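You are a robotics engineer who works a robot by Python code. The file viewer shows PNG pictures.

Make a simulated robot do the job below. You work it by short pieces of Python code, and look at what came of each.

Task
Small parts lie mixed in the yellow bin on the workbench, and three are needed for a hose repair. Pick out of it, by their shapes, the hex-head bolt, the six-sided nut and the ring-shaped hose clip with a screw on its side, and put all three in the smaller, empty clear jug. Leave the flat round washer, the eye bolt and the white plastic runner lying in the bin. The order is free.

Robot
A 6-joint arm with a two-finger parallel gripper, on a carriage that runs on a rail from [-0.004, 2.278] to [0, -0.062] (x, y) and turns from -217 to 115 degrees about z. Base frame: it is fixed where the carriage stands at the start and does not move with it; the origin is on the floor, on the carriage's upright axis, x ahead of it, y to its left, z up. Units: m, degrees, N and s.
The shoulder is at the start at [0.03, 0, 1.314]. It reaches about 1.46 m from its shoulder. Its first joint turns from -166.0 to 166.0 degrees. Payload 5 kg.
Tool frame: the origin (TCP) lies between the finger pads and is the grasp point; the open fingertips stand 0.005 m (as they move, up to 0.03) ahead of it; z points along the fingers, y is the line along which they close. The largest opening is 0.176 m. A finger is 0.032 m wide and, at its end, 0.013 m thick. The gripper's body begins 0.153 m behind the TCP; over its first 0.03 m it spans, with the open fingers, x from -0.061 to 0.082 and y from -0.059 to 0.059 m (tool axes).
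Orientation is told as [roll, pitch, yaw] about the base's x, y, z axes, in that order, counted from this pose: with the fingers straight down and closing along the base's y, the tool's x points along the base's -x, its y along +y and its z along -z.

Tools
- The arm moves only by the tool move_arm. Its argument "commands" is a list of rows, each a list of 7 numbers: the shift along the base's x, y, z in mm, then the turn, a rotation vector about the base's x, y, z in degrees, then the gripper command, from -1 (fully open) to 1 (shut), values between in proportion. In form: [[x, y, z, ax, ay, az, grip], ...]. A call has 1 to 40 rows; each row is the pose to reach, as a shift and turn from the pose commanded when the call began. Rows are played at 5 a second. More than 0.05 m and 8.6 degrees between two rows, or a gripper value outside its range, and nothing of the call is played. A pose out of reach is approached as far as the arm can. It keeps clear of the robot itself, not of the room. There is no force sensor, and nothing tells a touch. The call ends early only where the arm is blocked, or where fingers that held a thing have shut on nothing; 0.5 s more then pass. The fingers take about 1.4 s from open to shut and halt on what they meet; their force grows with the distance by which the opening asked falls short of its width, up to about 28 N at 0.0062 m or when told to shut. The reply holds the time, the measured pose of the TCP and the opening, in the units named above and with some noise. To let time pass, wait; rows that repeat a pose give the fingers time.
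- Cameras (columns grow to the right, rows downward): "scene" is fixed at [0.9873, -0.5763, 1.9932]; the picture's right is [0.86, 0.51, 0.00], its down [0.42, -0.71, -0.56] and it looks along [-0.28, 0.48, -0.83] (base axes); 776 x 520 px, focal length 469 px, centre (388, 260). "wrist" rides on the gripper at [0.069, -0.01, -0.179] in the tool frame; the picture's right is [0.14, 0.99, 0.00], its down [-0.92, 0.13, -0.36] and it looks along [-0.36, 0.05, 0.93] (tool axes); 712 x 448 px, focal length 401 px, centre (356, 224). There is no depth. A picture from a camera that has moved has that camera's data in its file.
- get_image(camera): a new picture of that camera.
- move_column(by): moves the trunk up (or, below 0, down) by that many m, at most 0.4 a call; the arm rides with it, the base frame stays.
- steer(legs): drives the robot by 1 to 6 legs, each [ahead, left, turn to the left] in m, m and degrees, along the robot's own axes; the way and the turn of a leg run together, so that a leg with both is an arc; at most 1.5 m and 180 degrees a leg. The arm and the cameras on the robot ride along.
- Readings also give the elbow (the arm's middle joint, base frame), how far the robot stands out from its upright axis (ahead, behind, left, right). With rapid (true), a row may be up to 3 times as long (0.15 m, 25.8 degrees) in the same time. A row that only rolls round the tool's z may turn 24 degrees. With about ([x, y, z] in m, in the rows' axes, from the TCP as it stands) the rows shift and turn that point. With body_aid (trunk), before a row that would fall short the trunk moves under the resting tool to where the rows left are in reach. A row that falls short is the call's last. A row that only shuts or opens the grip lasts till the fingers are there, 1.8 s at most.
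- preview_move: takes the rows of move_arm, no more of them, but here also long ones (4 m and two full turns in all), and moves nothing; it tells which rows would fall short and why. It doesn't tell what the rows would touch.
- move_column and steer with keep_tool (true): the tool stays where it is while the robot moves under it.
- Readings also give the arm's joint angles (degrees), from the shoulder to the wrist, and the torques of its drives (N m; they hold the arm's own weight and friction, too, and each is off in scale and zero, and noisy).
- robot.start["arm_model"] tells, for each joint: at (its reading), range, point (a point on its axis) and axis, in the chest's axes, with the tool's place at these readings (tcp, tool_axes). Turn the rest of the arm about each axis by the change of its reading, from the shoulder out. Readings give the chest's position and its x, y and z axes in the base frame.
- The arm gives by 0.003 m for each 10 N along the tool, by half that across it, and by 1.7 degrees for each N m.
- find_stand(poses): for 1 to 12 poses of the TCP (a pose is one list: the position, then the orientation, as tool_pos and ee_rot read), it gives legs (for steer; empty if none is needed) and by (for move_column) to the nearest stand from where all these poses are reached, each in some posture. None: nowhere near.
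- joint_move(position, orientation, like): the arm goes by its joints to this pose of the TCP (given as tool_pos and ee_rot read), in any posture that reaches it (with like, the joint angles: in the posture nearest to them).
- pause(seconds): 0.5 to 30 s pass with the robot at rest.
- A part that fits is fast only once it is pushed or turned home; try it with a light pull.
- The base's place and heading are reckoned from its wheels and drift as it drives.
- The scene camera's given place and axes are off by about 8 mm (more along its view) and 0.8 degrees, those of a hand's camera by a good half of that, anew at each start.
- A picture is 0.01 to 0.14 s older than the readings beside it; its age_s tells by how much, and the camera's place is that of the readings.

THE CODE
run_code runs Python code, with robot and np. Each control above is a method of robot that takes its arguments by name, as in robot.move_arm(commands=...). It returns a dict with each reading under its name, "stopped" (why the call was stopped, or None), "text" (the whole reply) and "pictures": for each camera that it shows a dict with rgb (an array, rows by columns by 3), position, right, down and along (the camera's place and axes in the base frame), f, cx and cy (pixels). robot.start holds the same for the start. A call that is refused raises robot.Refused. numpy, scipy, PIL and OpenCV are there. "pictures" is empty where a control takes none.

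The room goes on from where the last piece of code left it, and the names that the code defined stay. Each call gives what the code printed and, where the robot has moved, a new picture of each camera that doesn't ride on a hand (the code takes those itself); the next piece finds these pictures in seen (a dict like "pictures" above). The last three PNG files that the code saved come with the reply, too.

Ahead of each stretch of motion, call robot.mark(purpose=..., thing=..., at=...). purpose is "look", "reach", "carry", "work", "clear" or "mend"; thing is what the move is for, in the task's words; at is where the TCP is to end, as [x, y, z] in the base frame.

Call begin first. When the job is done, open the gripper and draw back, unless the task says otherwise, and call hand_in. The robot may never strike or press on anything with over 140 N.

Request:
begin()

```text
The code runs in /workdir/runs/start0.
clock: 0.0
tool_pos: [0.4427, -0.5093, 1.2386]
ee_rot: [-0.1, 0.0, 0.0]
grip_width: 0.1762
joint angles: [51.0, 24.0, 0.0, 113.8, 0.0, 42.2, -50.9]
joint torques: [2.15, -45.53, -0.24, -18.76, -0.08, 0.31, 0.01]
elbow: [0.2221, -0.2374, 1.8887]
trunk travel left (down, up): [-0.281, 0.069]
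robot x, y, heading: [-0.0031, -0.0012, 0.0]
stands out: [0.513, 0.247, 2.508, 0.628]
chest position: [-0.0009, -0.0009, 1.3138]
chest axes: [[1.0, 0.0, 0.0], [0.0, 1.0, 0.0], [0.0, 0.0, 1.0]]
at 0 s; pictures: scene
```

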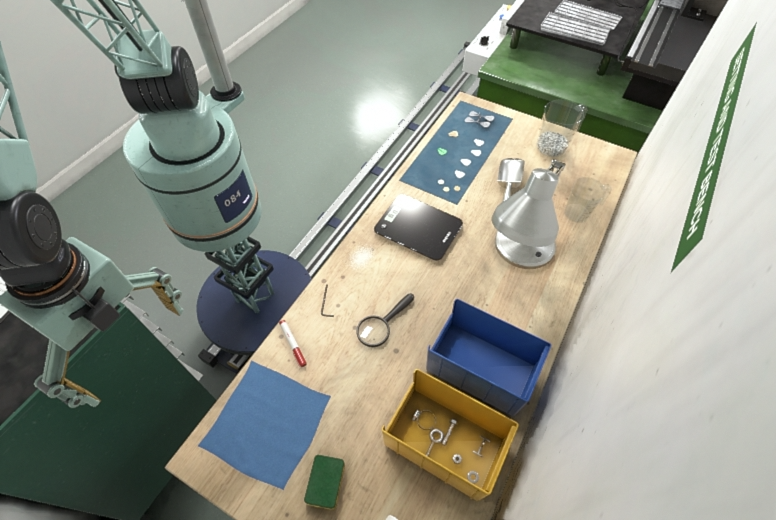

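```python
from PIL import Image
import json
print({k:v for k,v in robot.start.items() if k not in('pictures',)})
s=robot.get_image(camera='scene'); w=robot.get_image(camera='wrist')
S=s['pictures']['scene']; W=w['pictures']['wrist']
for P in (S,W): print({k:v for k,v in P.items() if k!='rgb'})
def crop(P,box,sc,name):
    im=Image.fromarray(P['rgb']).crop(box); im=im.resize((int(im.width*sc),int(im.height*sc)),Image.BICUBIC); im.save(name)
crop(S,(370,350,540,520),6,'a.png'); crop(S,(470,70,680,290),4.5,'b.png'); Image.fromarray(W['rgb']).save('c.png')
```

```text
{'stopped': None, 'text': 'clock: 0.0\ntool_pos: [0.4427, -0.5093, 1.2386]\nee_rot: [-0.1, 0.0, 0.0]\ngrip_width: 0.1762\njoint angles: [51.0, 24.0, 0.0, 113.8, 0.0, 42.2, -50.9]\njoint torques: [2.15, -45.53, -0.24, -18.76, -0.08, 0.31, 0.01]\nelbow: [0.2221, -0.2374, 1.8887]\ntrunk travel left (down, up): [-0.281, 0.069]\nrobot x, y, heading: [-0.0031, -0.0012, 0.0]\nstands out: [0.513, 0.247, 2.508, 0.628]\nchest position: [-0.0009, -0.0009, 1.3138]\nchest axes: [[1.0, 0.0, 0.0], [0.0, 1.0, 0.0], [0.0, 0.0, 1.0]]', 'clock': 0.0, 'tool_pos': [0.4427, -0.5093, 1.2386], 'ee_rot': [-0.1, 0.0, 0.0], 'grip_width': 0.1762, 'joint angles': [51.0, 24.0, 0.0, 113.8, 0.0, 42.2, -50.9], 'joint torques': [2.15, -45.53, -0.24, -18.76, -0.08, 0.31, 0.01], 'elbow': [0.2221, -0.2374, 1.8887], 'trunk travel left (down, up)': [-0.281, 0.069], 'robot x, y, heading': [-0.0031, -0.0012, 0.0], 'stands out': [0.513, 0.247, 2.508, 0.628], 'chest position': [-0.0009, -0.0009, 1.3138], 'chest axes': [[1.0, 0.0, 0.0], [0.0, 1.0, 0.0], [0.0, 0.0, 1.0]], 'arm_model': {'at': [50.95, 24.0, 0.0, 113.78, -0.01, 42.22, -50.95], 'range': [[-164.0, 164.0], [-84.0, 118.0], [0.0, 0.0], [2.0, 147.0], [-164.0, 164.0], [-115.0, 115.0], [-172.0, 172.0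]], 'point': [[0.03, 0.0, -0.178], [0.03, 0.0, 0.0], [0.0799, -0.0616, 0.178], [0.2224, -0.2371, 0.5751], [0.3071, -0.3416, 0.4939], [0.4425, -0.5085, 0.257], [0.4425, -0.5085, 0.187]], 'axis': [[0.0, 0.0, -1.0], [0.7766, 0.63, 0.0], [0.0, 0.0, 0.0], [0.7766, 0.63, 0.0], [0.4233, -0.5218, -0.7406], [0.7765, 0.6301, -0.0001], [-0.0001, -0.0001, -1.0]], 'slides': [False, False, False, False, False, False, False], 'tcp': [0.4425, -0.5085, -0.076], 'tool_axes': [[-1.0, -0.0001, 0.0001], [-0.0001, 1.0, -0.0001], [-0.0001, -0.0001, -1.0]]}}
{'position': array([ 0.9873, -0.5763,  1.9932]), 'right': array([0.8604, 0.5096, 0.    ]), 'down': array([ 0.423 , -0.7142, -0.5577]), 'along': array([-0.2842,  0.4798, -0.8301]), 'f': 469.4, 'cx': 388.0, 'cy': 260.0, 'age_s': 0.024}
{'position': array([ 0.3728, -0.5181,  1.4166]), 'right': array([-0.1375,  0.9905, -0.0018]), 'down': array([0.9229, 0.1287, 0.363 ]), 'along': array([ 0.3598,  0.0483, -0.9317]), 'f': 401.2, 'cx': 356.0, 'cy': 224.0, 'age_s': 0.02}
at 0 s; pictures: a.png, b.png, c.png
```

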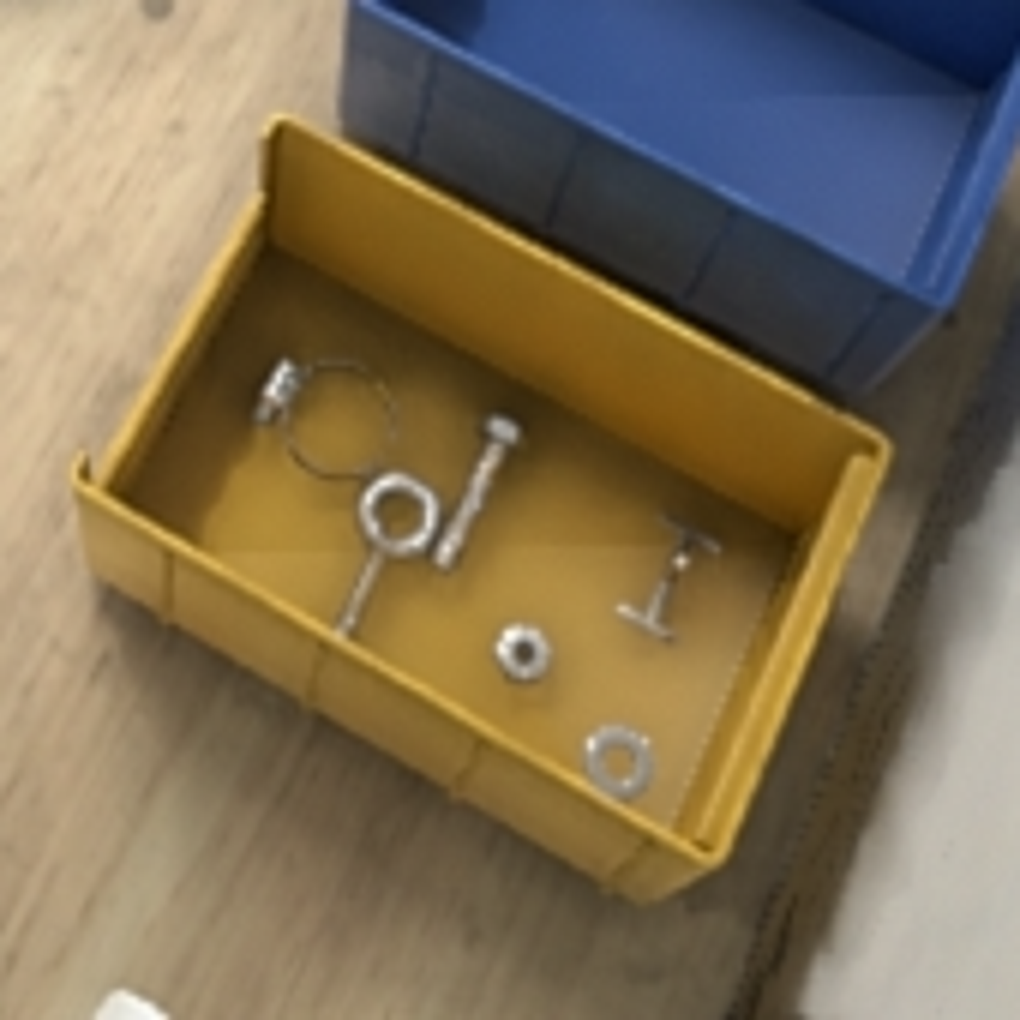

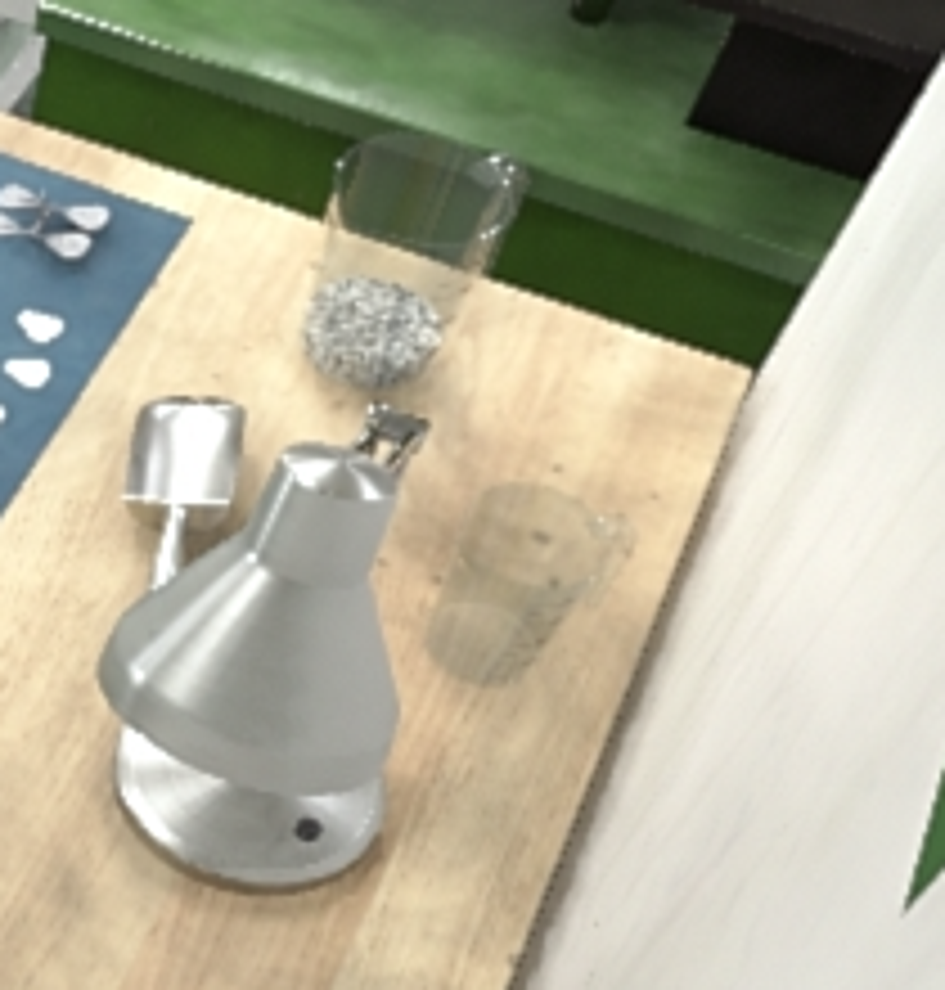

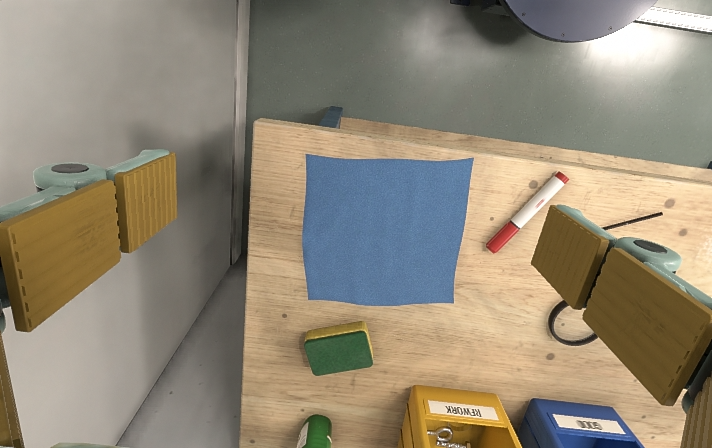

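```python
def ray(P,u,v):
    d=P['along']+P['right']*(u-P['cx'])/P['f']+P['down']*(v-P['cy'])/P['f']; return np.array(P['position']),d/np.linalg.norm(d)
def tri(obs):
    A=np.zeros((3,3));b=np.zeros(3);R=[ray(*o) for o in obs]
    for o,d in R:
        M=np.eye(3)-np.outer(d,d);A+=M;b+=M@o
    p=np.linalg.solve(A,b)
    return p,[round(float(np.linalg.norm(np.cross(p-o,d))),4) for o,d in R]
def onz(P,u,v,z):
    o,d=ray(P,u,v);return o+d*(z-o[2])/d[2]
def proj(P,p):
    q=np.array(p)-P['position'];z=q@P['along'];return np.array([P['cx']+P['f']*(q@P['right'])/z,P['cy']+P['f']*(q@P['down'])/z])
np.set_printoptions(precision=4,suppress=True)
S0=S;W0=W
for n,a,b in [('c1',(252,362),(473,157)),('c2',(330,397),(454,303)),('c3',(283,487),(308,299)),('c4',(199,446),(306,154)),('corner',(166,466),(254,121)),('pen',(303,365),(490,249)),('hex',(326,285),(662,214)),('binFL',(416,370),(497,394)),('binFR',(382.5,428),(411,385))]:
    print(n,*tri([(S,*a),(W,*b)]))
crop(W,(380,360,680,448),4,'a.png')
crop(S,(0,0,776,520),2,'b.png')
```

```text
c1 [ 0.4648 -0.3573  0.8752] [0.0111, 0.0111]
c2 [ 0.6868 -0.3336  0.885 ] [0.01, 0.01]
c3 [ 0.7126 -0.5512  0.8813] [0.0045, 0.0045]
c4 [ 0.4916 -0.5788  0.8655] [0.0066, 0.0066]
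corner [ 0.4571 -0.6505  0.8627] [0.0045, 0.0045]
pen [ 0.5869 -0.3053  0.8944] [0.0089, 0.0089]
hex [ 0.5032 -0.0905  0.8996] [0.01, 0.01]
binFL [ 0.8391 -0.2028  0.9019] [0.0153, 0.0153]
binFR [ 0.8372 -0.355   0.9044] [0.0092, 0.0092]
at 0 s; pictures: a.png, b.png
```

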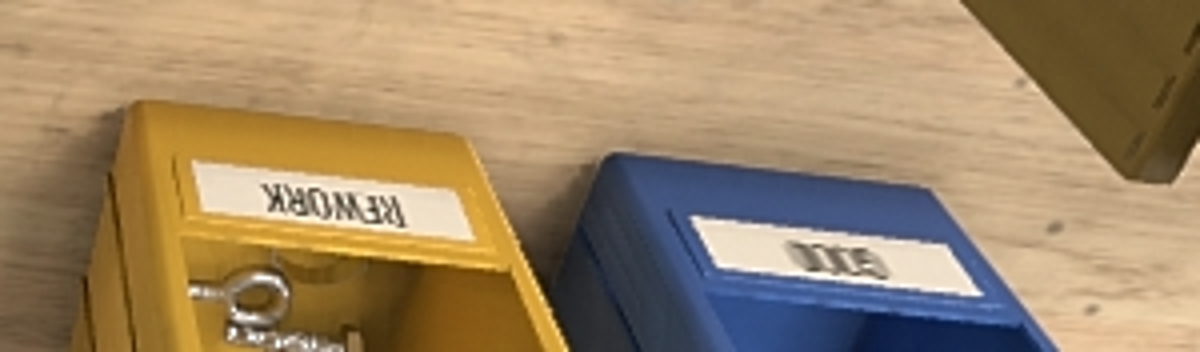

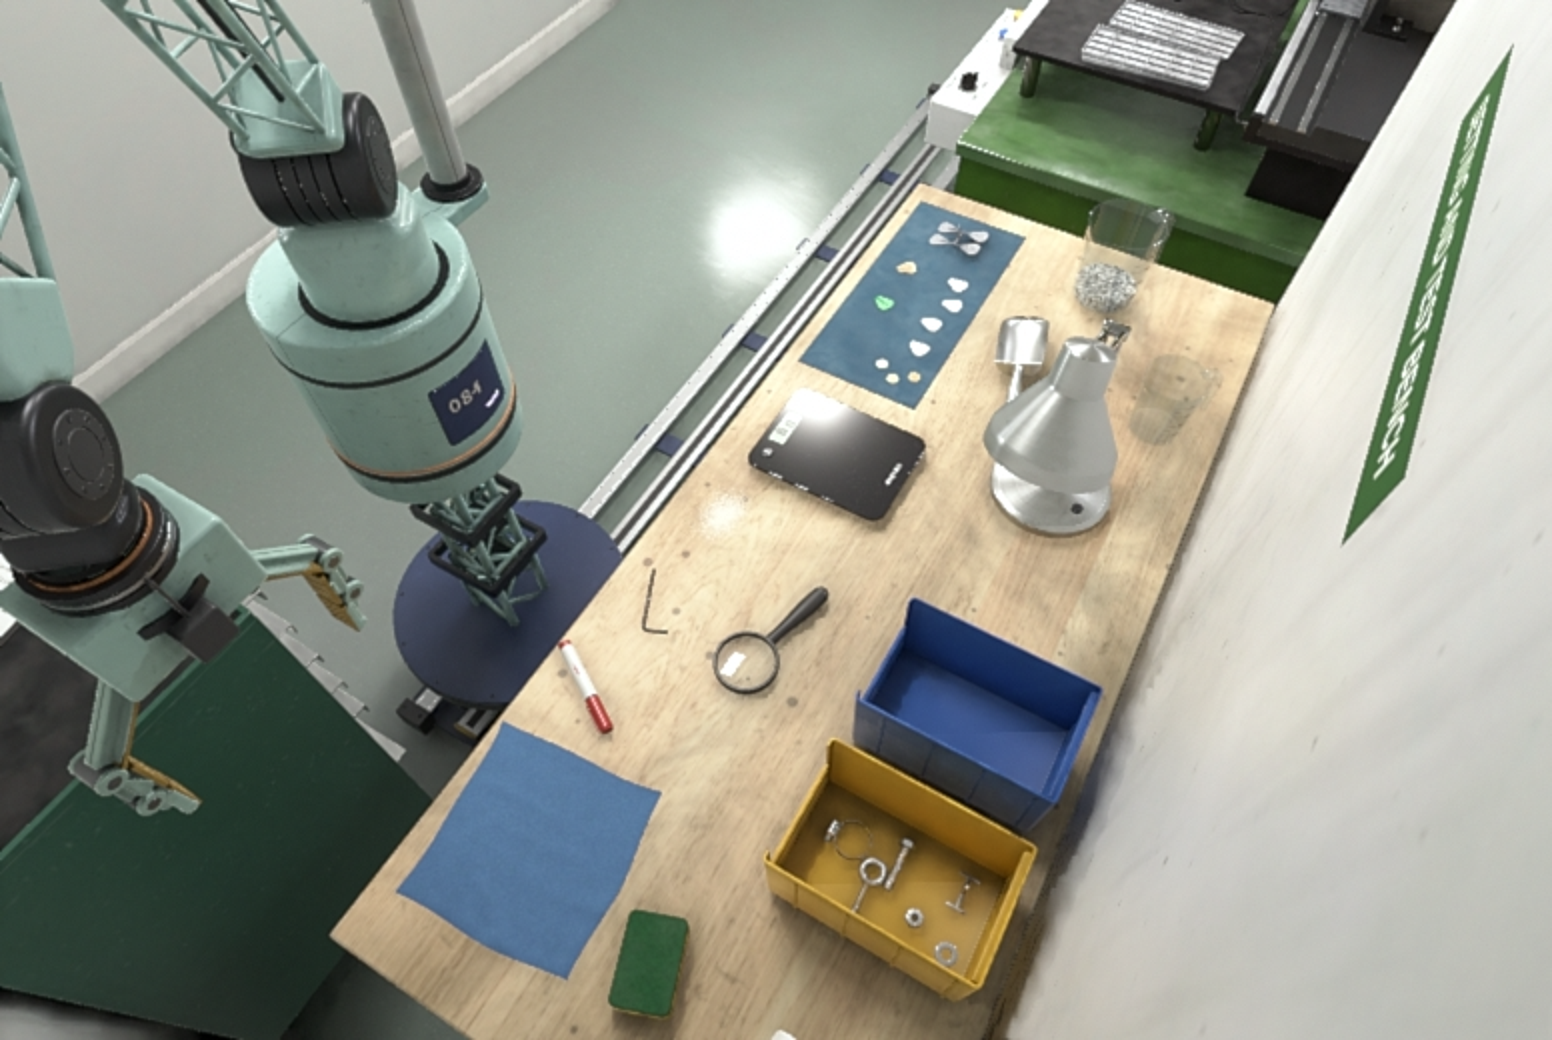

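```python
zt=0.88
def c1(u,v): return (370+u/6,350+v/6)
def c2(u,v): return (470+u/4.5,70+v/4.5)
for n,uv in dict(clip=c1(340,418),screw=c1(278,392),bolthead=c1(503,430),bolttip=c1(443,563),nut=c1(523,652),washer=c1(620,762),eye=c1(400,515),runner=c1(668,580),floorFL=c1(270,245),floorBL=c1(797,535),botFR=c1(100,590),botBR=c1(650,905),jugbase=c2(480,643),bigjug=c2(370,345),lampbase=c2(250,790),cornerfar=c2(752,370),edge=c2(510,985),edge2=(490,520),cornerfarL=(461,92)).items():
    print(n,onz(S,*uv,zt))
for z in (0.96,0.98,1.0,1.02):
    print(z,[onz(S,*uv,z)[:2] for uv in (c1(275,120),c1(888,445),c1(715,868),c1(75,478))],'jug',onz(S,*c2(528,540),z)[:2])
for z in (1.1,1.2,1.3,1.4): print(z,'lamp top',onz(S,*c2(340,470),z)[:2],onz(S,*c2(395,425),z)[:2],onz(S,*c2(250,700),z)[:2])
```

```text
clip [ 0.9115 -0.2719  0.88  ]
screw [ 0.886  -0.2754  0.88  ]
bolthead [ 0.9679 -0.2438  0.88  ]
bolttip [ 0.9701 -0.2995  0.88  ]
nut [ 1.0099 -0.3125  0.88  ]
washer [ 1.0566 -0.3284  0.88  ]
eye [ 0.9481 -0.2923  0.88  ]
runner [ 1.0456 -0.2619  0.88  ]
floorFL [ 0.8554 -0.2261  0.88  ]
floorBL [ 1.081  -0.2221  0.88  ]
botFR [ 0.8638 -0.3737  0.88  ]
botBR [ 1.0854 -0.3654  0.88  ]
jugbase [1.0149 0.5113 0.88  ]
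bigjug [0.8507 0.7531 0.88  ]
lampbase [0.9256 0.3153 0.88  ]
cornerfar [1.1067 0.8733 0.88  ]
edge [1.1159 0.2581 0.88  ]
edge2 [ 1.1213 -0.3858  0.88  ]
cornerfarL [0.4545 0.8621 0.88  ]
0.96 [array([ 0.8431, -0.2078]), array([ 1.0901, -0.2022]), array([ 1.0923, -0.3596]), array([ 0.8457, -0.3603])] jug [1.0123 0.5341]
0.98 [array([ 0.8459, -0.215 ]), array([ 1.0881, -0.2095]), array([ 1.0903, -0.3638]), array([ 0.8484, -0.3645])] jug [1.0118 0.5126]
1.0 [array([ 0.8487, -0.2221]), array([ 1.0861, -0.2167]), array([ 1.0882, -0.368 ]), array([ 0.8512, -0.3687])] jug [1.0114 0.4911]
1.02 [array([ 0.8515, -0.2292]), array([ 1.0842, -0.224 ]), array([ 1.0862, -0.3722]), array([ 0.8539, -0.3728])] jug [1.0109 0.4696]
1.1 lamp top [0.8984 0.3814] [0.9136 0.4327] [0.9159 0.1951]
1.2 lamp top [0.9084 0.2741] [0.9219 0.3198] [0.9239 0.1087]
1.3 lamp top [0.9183 0.1669] [0.9301 0.2068] [0.9319 0.0224]
1.4 lamp top [0.9283 0.0597] [0.9384 0.0938] [ 0.9399 -0.064 ]
at 0 s; pictures: none, as the robot has not moved
```

```python
from scipy.spatial.transform import Rotation as Rot, Slerp
from scipy.interpolate import PchipInterpolator
cmd=dict(p=np.array([0.4427,-0.5093,1.2386]),R=Rot.identity(),w=0.176)
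def g_of(w): return float(np.clip(1-2*w/0.176,-1,1))
def RY(yaw,pitch=0,roll=0): return Rot.from_euler('xyz',[roll,pitch,yaw],degrees=True)
def plan(pts,R=None,w=None,step=0.04,rstep=7.0,rspan=(0,1),wspan=(0,1),blend=0.06,nmin=3):
    P=[cmd['p']]+[np.array(p,float) for p in pts]
    dense=[P[0]]
    for i in range(1,len(P)-1):
        a,b,c=P[i-1],P[i],P[i+1]
        la,lc=np.linalg.norm(b-a),np.linalg.norm(c-b)
        s=b+(a-b)/la*min(blend,la*.5);e=b+(c-b)/lc*min(blend,lc*.5)
        dense+=[(1-t)**2*s+2*t*(1-t)*b+t*t*e for t in np.linspace(0,1,15)]
    dense.append(P[-1]);dense=np.array(dense)
    L=np.r_[0,np.cumsum(np.linalg.norm(np.diff(dense,axis=0),axis=1)+1e-9)]
    R=cmd['R'] if R is None else R; w=cmd['w'] if w is None else w
    rv=(R*cmd['R'].inv()).as_rotvec(degrees=True)
    for n in range(nmin,41):
        k=np.arange(n)+.5; v=np.minimum(1,np.minimum(k/2.5,(n-k)/3.5)); s=np.cumsum(v)/v.sum()
        pos=np.array([np.interp(s*L[-1],L,dense[:,j]) for j in range(3)]).T
        fr=np.clip((s-rspan[0])/(rspan[1]-rspan[0]),0,1); fw=np.clip((s-wspan[0])/(wspan[1]-wspan[0]),0,1)
        if np.diff(np.r_[0,s]).max()*L[-1]<=step and np.diff(np.r_[0,fr]).max()*np.linalg.norm(rv)<=rstep: break
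    rows=[[*map(float,(pos[i]-cmd['p'])*1000),*map(float,rv*fr[i]),g_of(cmd['w']+(w-cmd['w'])*fw[i])] for i in range(n)]
    return rows,dict(p=P[-1],R=R,w=w)
def show(r): print({k:r[k] for k in ('stopped','clock','tool_pos','ee_rot','grip_width','joint angles','joint torques')})
def go(pts,**k):
    rows,new=plan(pts,**k); r=robot.move_arm(commands=rows); show(r)
    if r['stopped']: print(r['text'])
    cmd.update(new); return r
def grip(w,n=1):
    r=robot.move_arm(commands=[[0,0,0,0,0,0,g_of(w)]]*n); cmd['w']=w; show(r); return r
def pic(cam='wrist',n=4):
    Ps=[robot.get_image(camera=cam)['pictures'][cam] for _ in range(n)]
    P=dict(Ps[-1]); P['rgb']=np.mean([p['rgb'] for p in Ps],axis=0).round().astype(np.uint8)
    for k in ('position','right','down','along'): P[k]=np.mean([p[k] for p in Ps],axis=0)
    return P
S0=pic('scene',8);W0=pic('wrist',6)
robot.mark(purpose='reach',thing='hose clip',at=[0.91,-0.275,0.915])
r=go([[0.79,-0.335,1.17]],w=0.06,step=0.045)
W1=pic();S1=pic('scene')
crop(W1,(0,0,712,448),2,'a.png');crop(S1,(0,0,776,520),2,'b.png')
```

```text
{'stopped': None, 'clock': 3.4, 'tool_pos': [0.79, -0.3337, 1.1679], 'ee_rot': [0.1, 0.1, -0.1], 'grip_width': 0.0589, 'joint angles': [23.7, 39.9, 0.0, 92.2, 0.1, 47.9, -23.6], 'joint torques': [2.03, -64.43, 0.18, -20.19, 0.06, 0.11, 0.01]}
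at 3 s; pictures: scene, a.png, b.png
```

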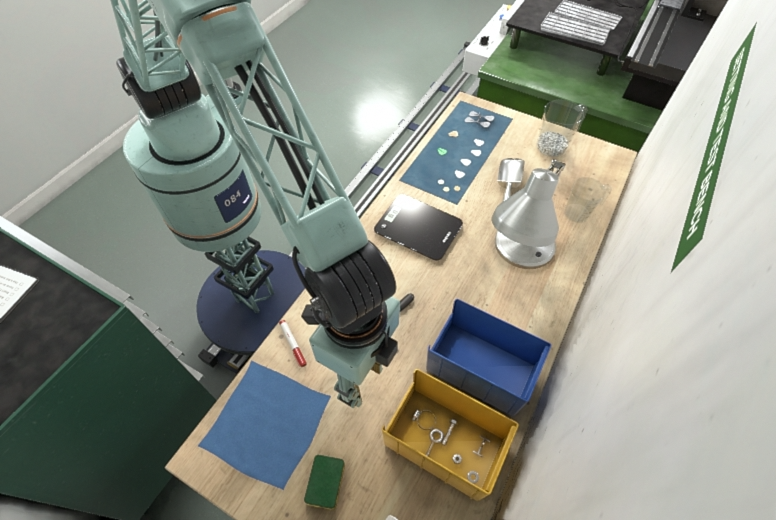

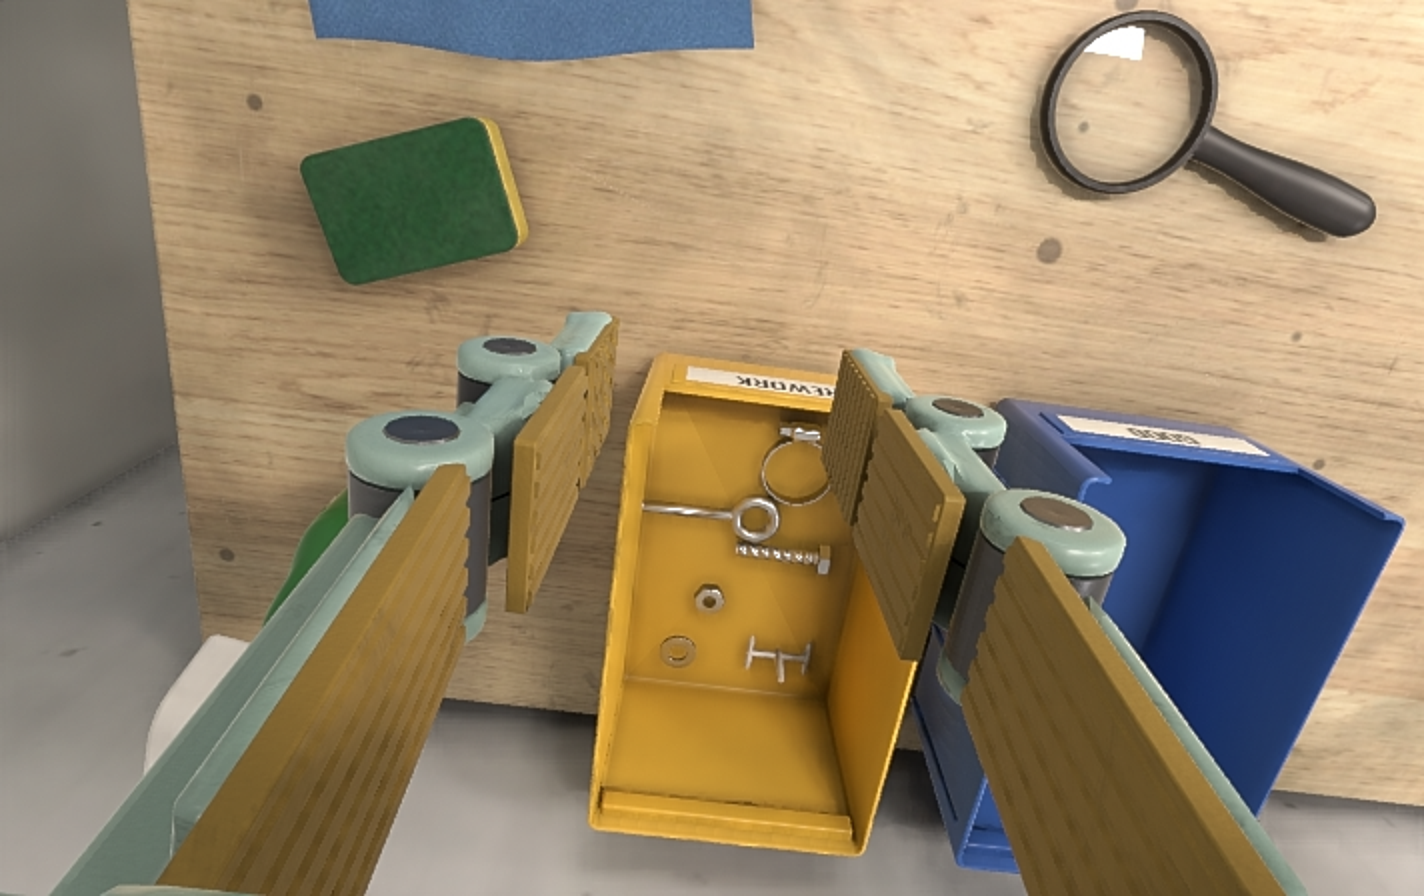

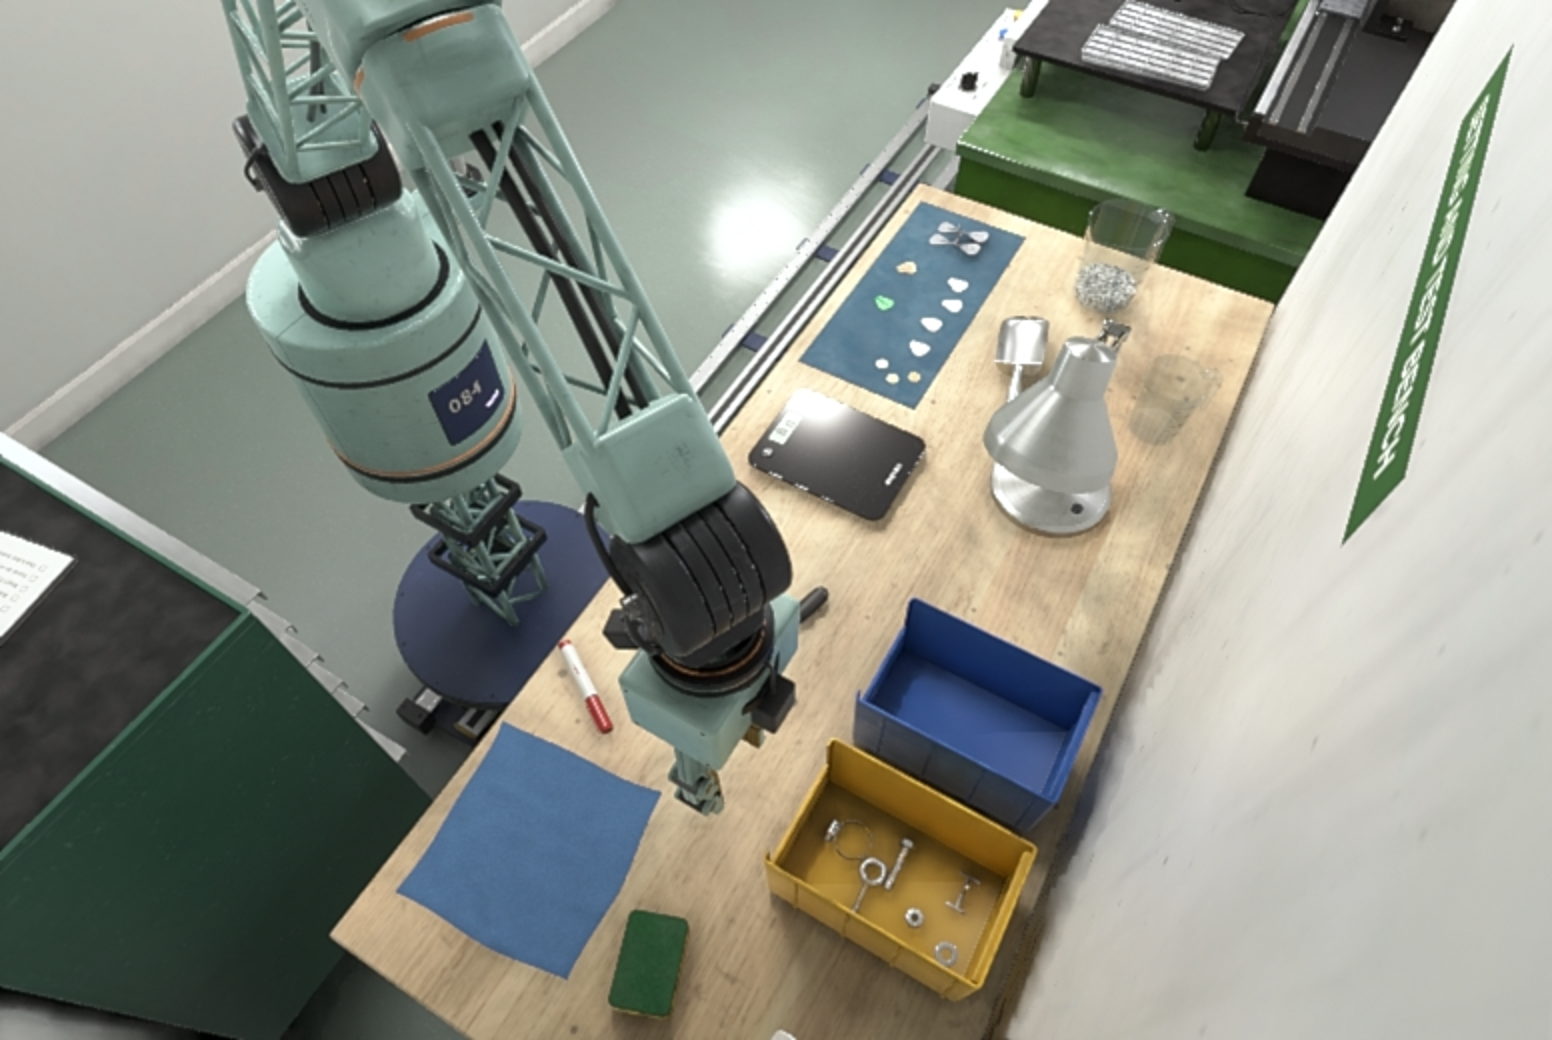

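```python
import cv2
r1=r
def rect(P,x0,x1,y0,y1,z,res):
    xs=np.arange(x0,x1,res);ys=np.arange(y0,y1,res)
    X,Y=np.meshgrid(xs,ys,indexing='ij')
    q=np.stack([X,Y,np.full_like(X,z)],-1)-P['position'];d=q@P['along']
    u=P['cx']+P['f']*(q@P['right'])/d-.5;v=P['cy']+P['f']*(q@P['down'])/d-.5
    return cv2.remap(P['rgb'],u.astype('f4'),v.astype('f4'),cv2.INTER_CUBIC)
ims=[rect(P,0.42,1.15,-0.68,0.1,0.88,0.0013) for P in (S0,W0,W1)]
Image.fromarray(np.hstack(ims)).save('a.png')
crop(W1,(220,140,520,360),5,'b.png')
crop(W0,(230,100,712,448),3,'c.png')
```

```text
at 3 s; pictures: a.png, b.png, c.png
```

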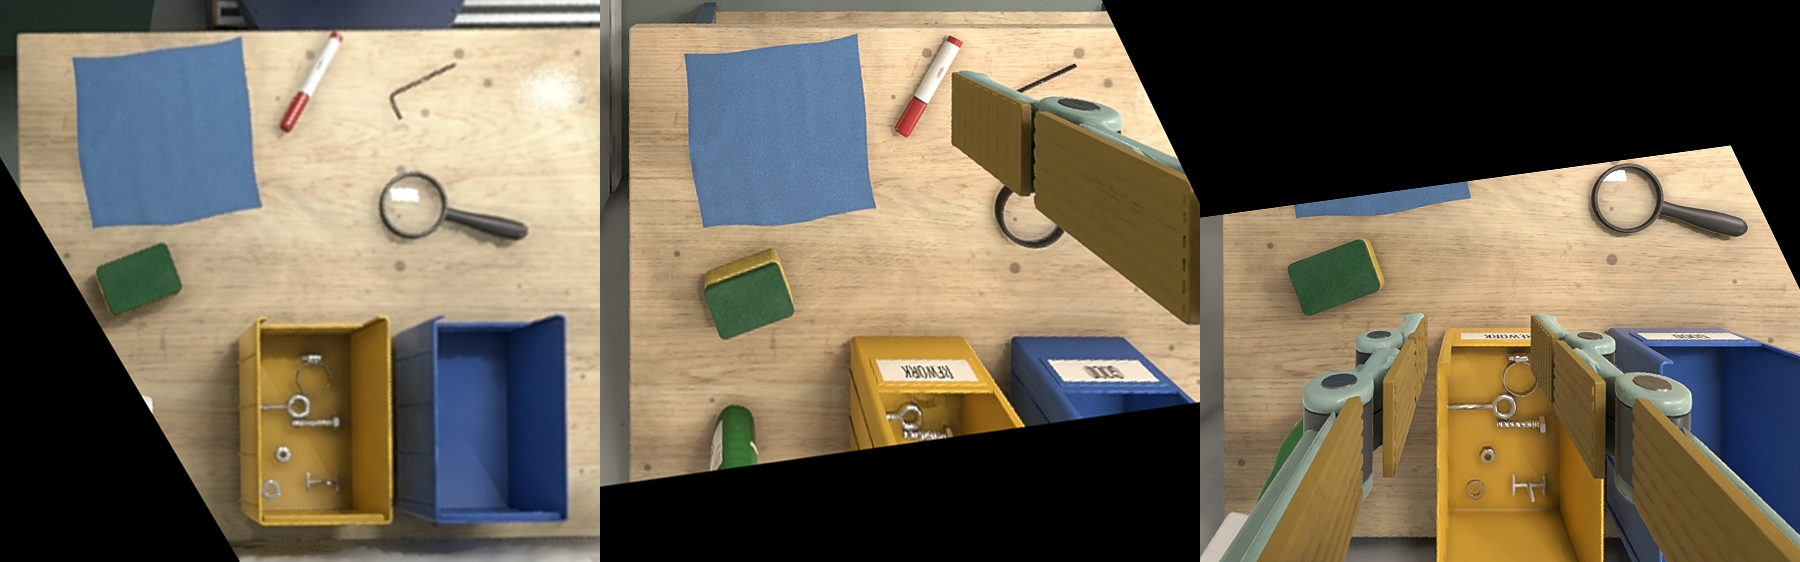

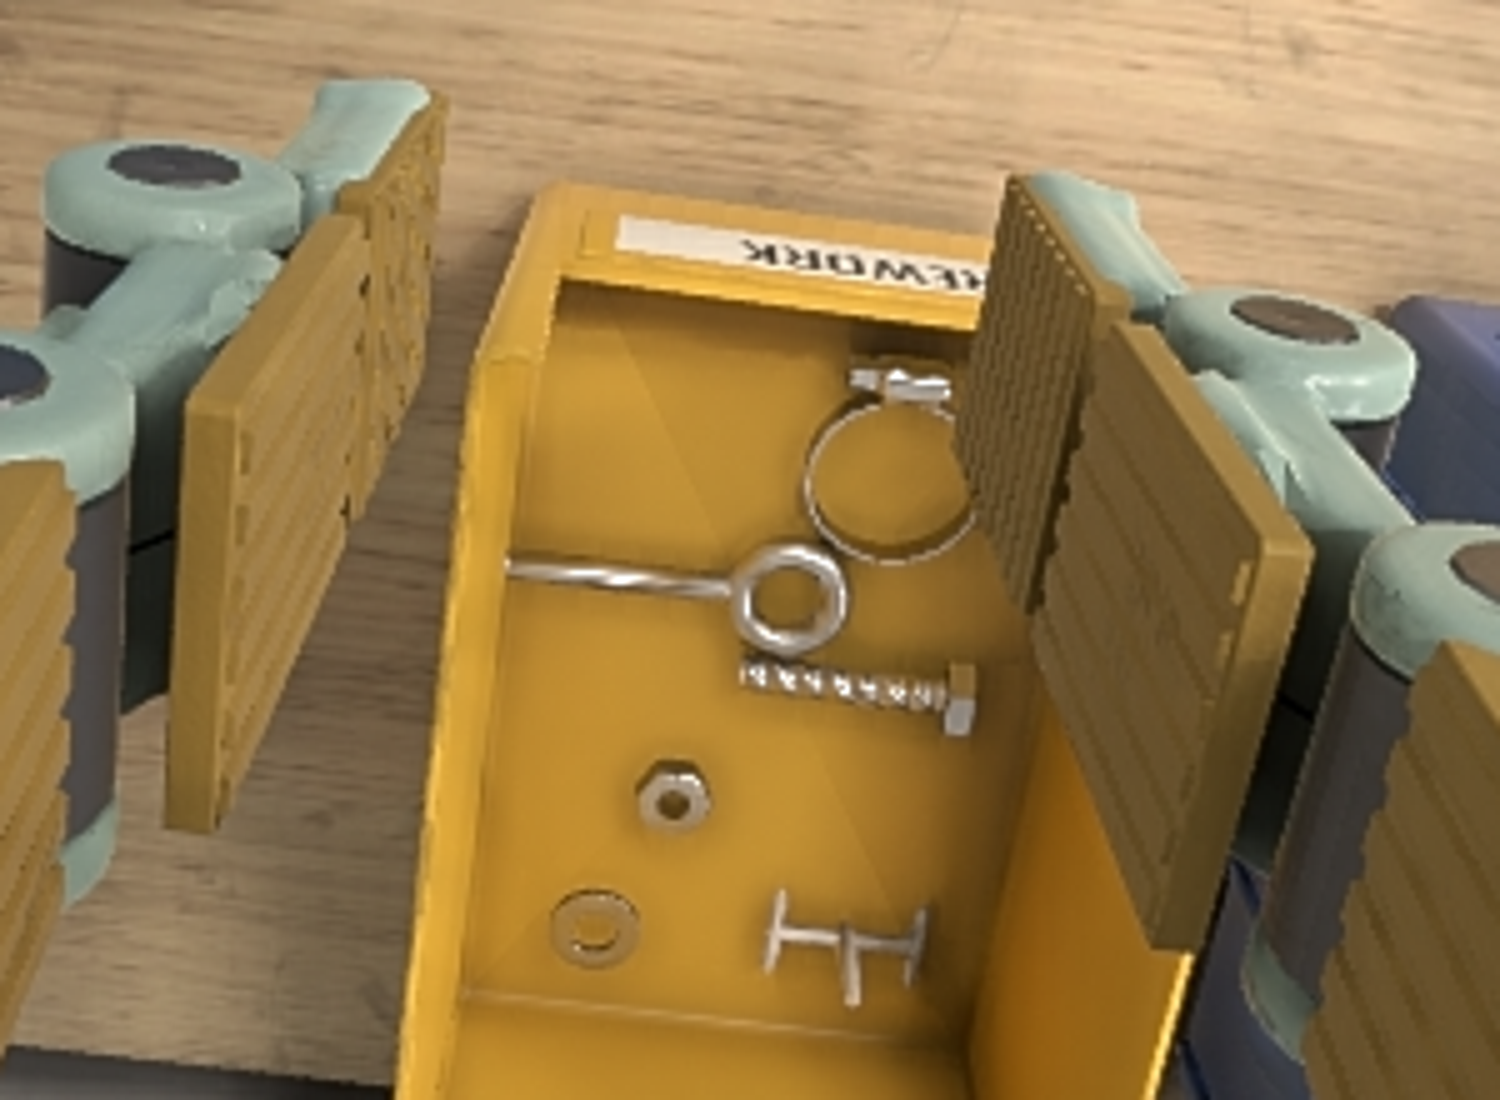

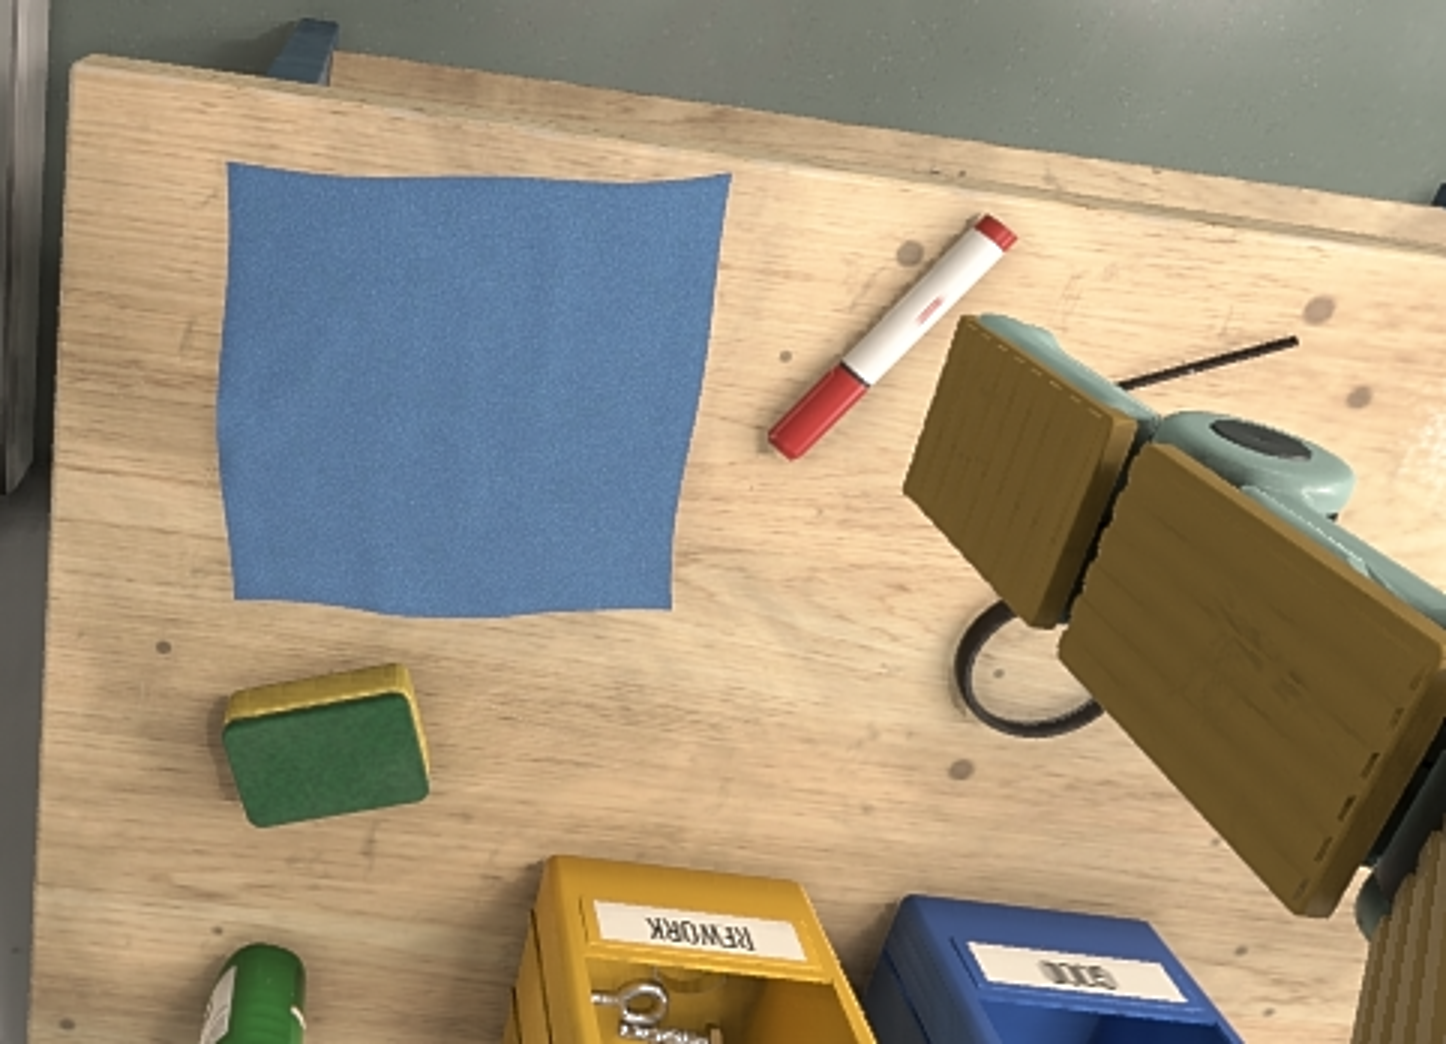

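```python
from scipy.optimize import least_squares
f0=lambda u,v:(230+u/3,100+v/3); h=lambda u,v:(u/2,v/2); f1=lambda u,v:(220+u/5,140+v/5)
def blob(P,uv,rad=5):
    g=P['rgb'].astype(float).mean(2);u,v=uv
    for _ in range(5):
        yy,xx=np.mgrid[0:g.shape[0],0:g.shape[1]]+.5;d=np.hypot(xx-u,yy-v)
        bg=np.median(g[(d>rad)&(d<rad+2)]);m=d<=rad;a=bg-g[m];wt=np.clip(a-0.4*a.max(),0,None)
        u,v=(wt@xx[m])/wt.sum(),(wt@yy[m])/wt.sum()
    return (u,v)
V=dict(S0=S0,W0=W0,W1=W1)
tab={'TL':dict(W0=f0(228,162),S0=h(398,890)),'TR':dict(W0=f0(731,173),S0=h(505,723)),
'BR':dict(W0=f0(671,609),W1=h(754,48),S0=h(661,793)),'BL':dict(W0=f0(235,599),W1=h(316,38),S0=h(567,978))}
kn={'A':dict(W0=f0(163.5,647.5),W1=h(254.5,102),S0=h(574,1029)),'B':dict(W0=f0(961,769.5),W1=h(1049,250.5),S0=h(792,702)),
'C':dict(W0=f0(909,253),S0=h(558,672)),'E':dict(W0=f0(1319,308),S0=h(648,562)),'F':dict(W0=f0(1358,397),S0=h(686,553)),
'G':dict(W0=f0(998,673),W1=h(1083,127)),'H':dict(W0=f0(1241,951),W1=h(1318,464)),'I':dict(W0=f0(67,1024),W1=h(226,555)),'J':dict(W0=f0(1215,842),W1=h(1297,337))}
for k,o in kn.items():
    for v in o:
        b=blob(V[v],o[v],{'S0':3,'W0':5,'W1':7}[v] if k in 'ABCEF' else 3.5)
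        if np.hypot(b[0]-o[v][0],b[1]-o[v][1])<0.8:o[v]=b
tab.update(kn)
free={'nut':dict(W1=f1(674,802),S0=c1(523,652)),'washer':dict(W1=f1(596,929),S0=c1(620,762)),'eye':dict(W1=f1(790,597),S0=c1(400,514),W0=f0(643,1002)),'label':dict(W1=f1(618,214),W0=f0(594,900)),'label2':dict(W1=f1(614,249),W0=f0(601,940))}
# tool frame wrist camera from the readings
RT0=np.diag([-1.,1,-1])
Rc=np.array([W1['right'],W1['down'],W1['along']]).T
def toolR(r): return Rot.from_euler('xyz',r['ee_rot'],degrees=True).as_matrix()@RT0
rs=[robot.get_image(camera='wrist') for _ in range(12)]
print(rs[0].keys())
for q in rs[:4]: print(q.get('tool_pos'),q.get('ee_rot'),q.get('grip_width'),q['pictures']['wrist']['position'],q['pictures']['wrist']['along'])
for P,rr in((W0,robot.start),(W1,r1)):
    T=toolR(rr);print(T.T@(P['position']-rr['tool_pos']),T.T@P['right'],T.T@P['along'])
```

```text
dict_keys(['stopped', 'text', 'taken', 'pictures'])
None None None [ 0.7217 -0.3444  1.3476] [ 0.3601  0.0491 -0.9316]
None None None [ 0.7217 -0.3444  1.3476] [ 0.3601  0.0491 -0.9316]
None None None [ 0.7217 -0.3444  1.3476] [ 0.3601  0.0491 -0.9316]
None None None [ 0.7217 -0.3444  1.3476] [ 0.3601  0.0491 -0.9316]
[ 0.0699 -0.0091 -0.178 ] [0.1375 0.9905 0.0001] [-0.3598  0.0499  0.9316]
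[ 0.0686 -0.0105 -0.1796] [0.1367 0.9906 0.002 ] [-0.3616  0.0481  0.9311]
at 3 s; pictures: none, as the robot has not moved
```

```python
def tile(items,name):
    ims=[np.array(Image.fromarray(P['rgb']).crop(b).resize((int((b[2]-b[0])*sc),int((b[3]-b[1])*sc)),Image.BICUBIC)) for P,b,sc in items]
    Image.fromarray(np.hstack(ims)).save(name)
tile([(W1,(260,145,330,255),8),(W1,(395,165,465,275),8)],'a.png')
tile([(W0,(115,140,185,250),8),(W0,(520,195,590,305),8)],'b.png')
tile([(S0,(0,220,200,420),4),(S1,(290,290,415,415),6.4)],'c.png')
```

```text
at 3 s; pictures: a.png, b.png, c.png
```

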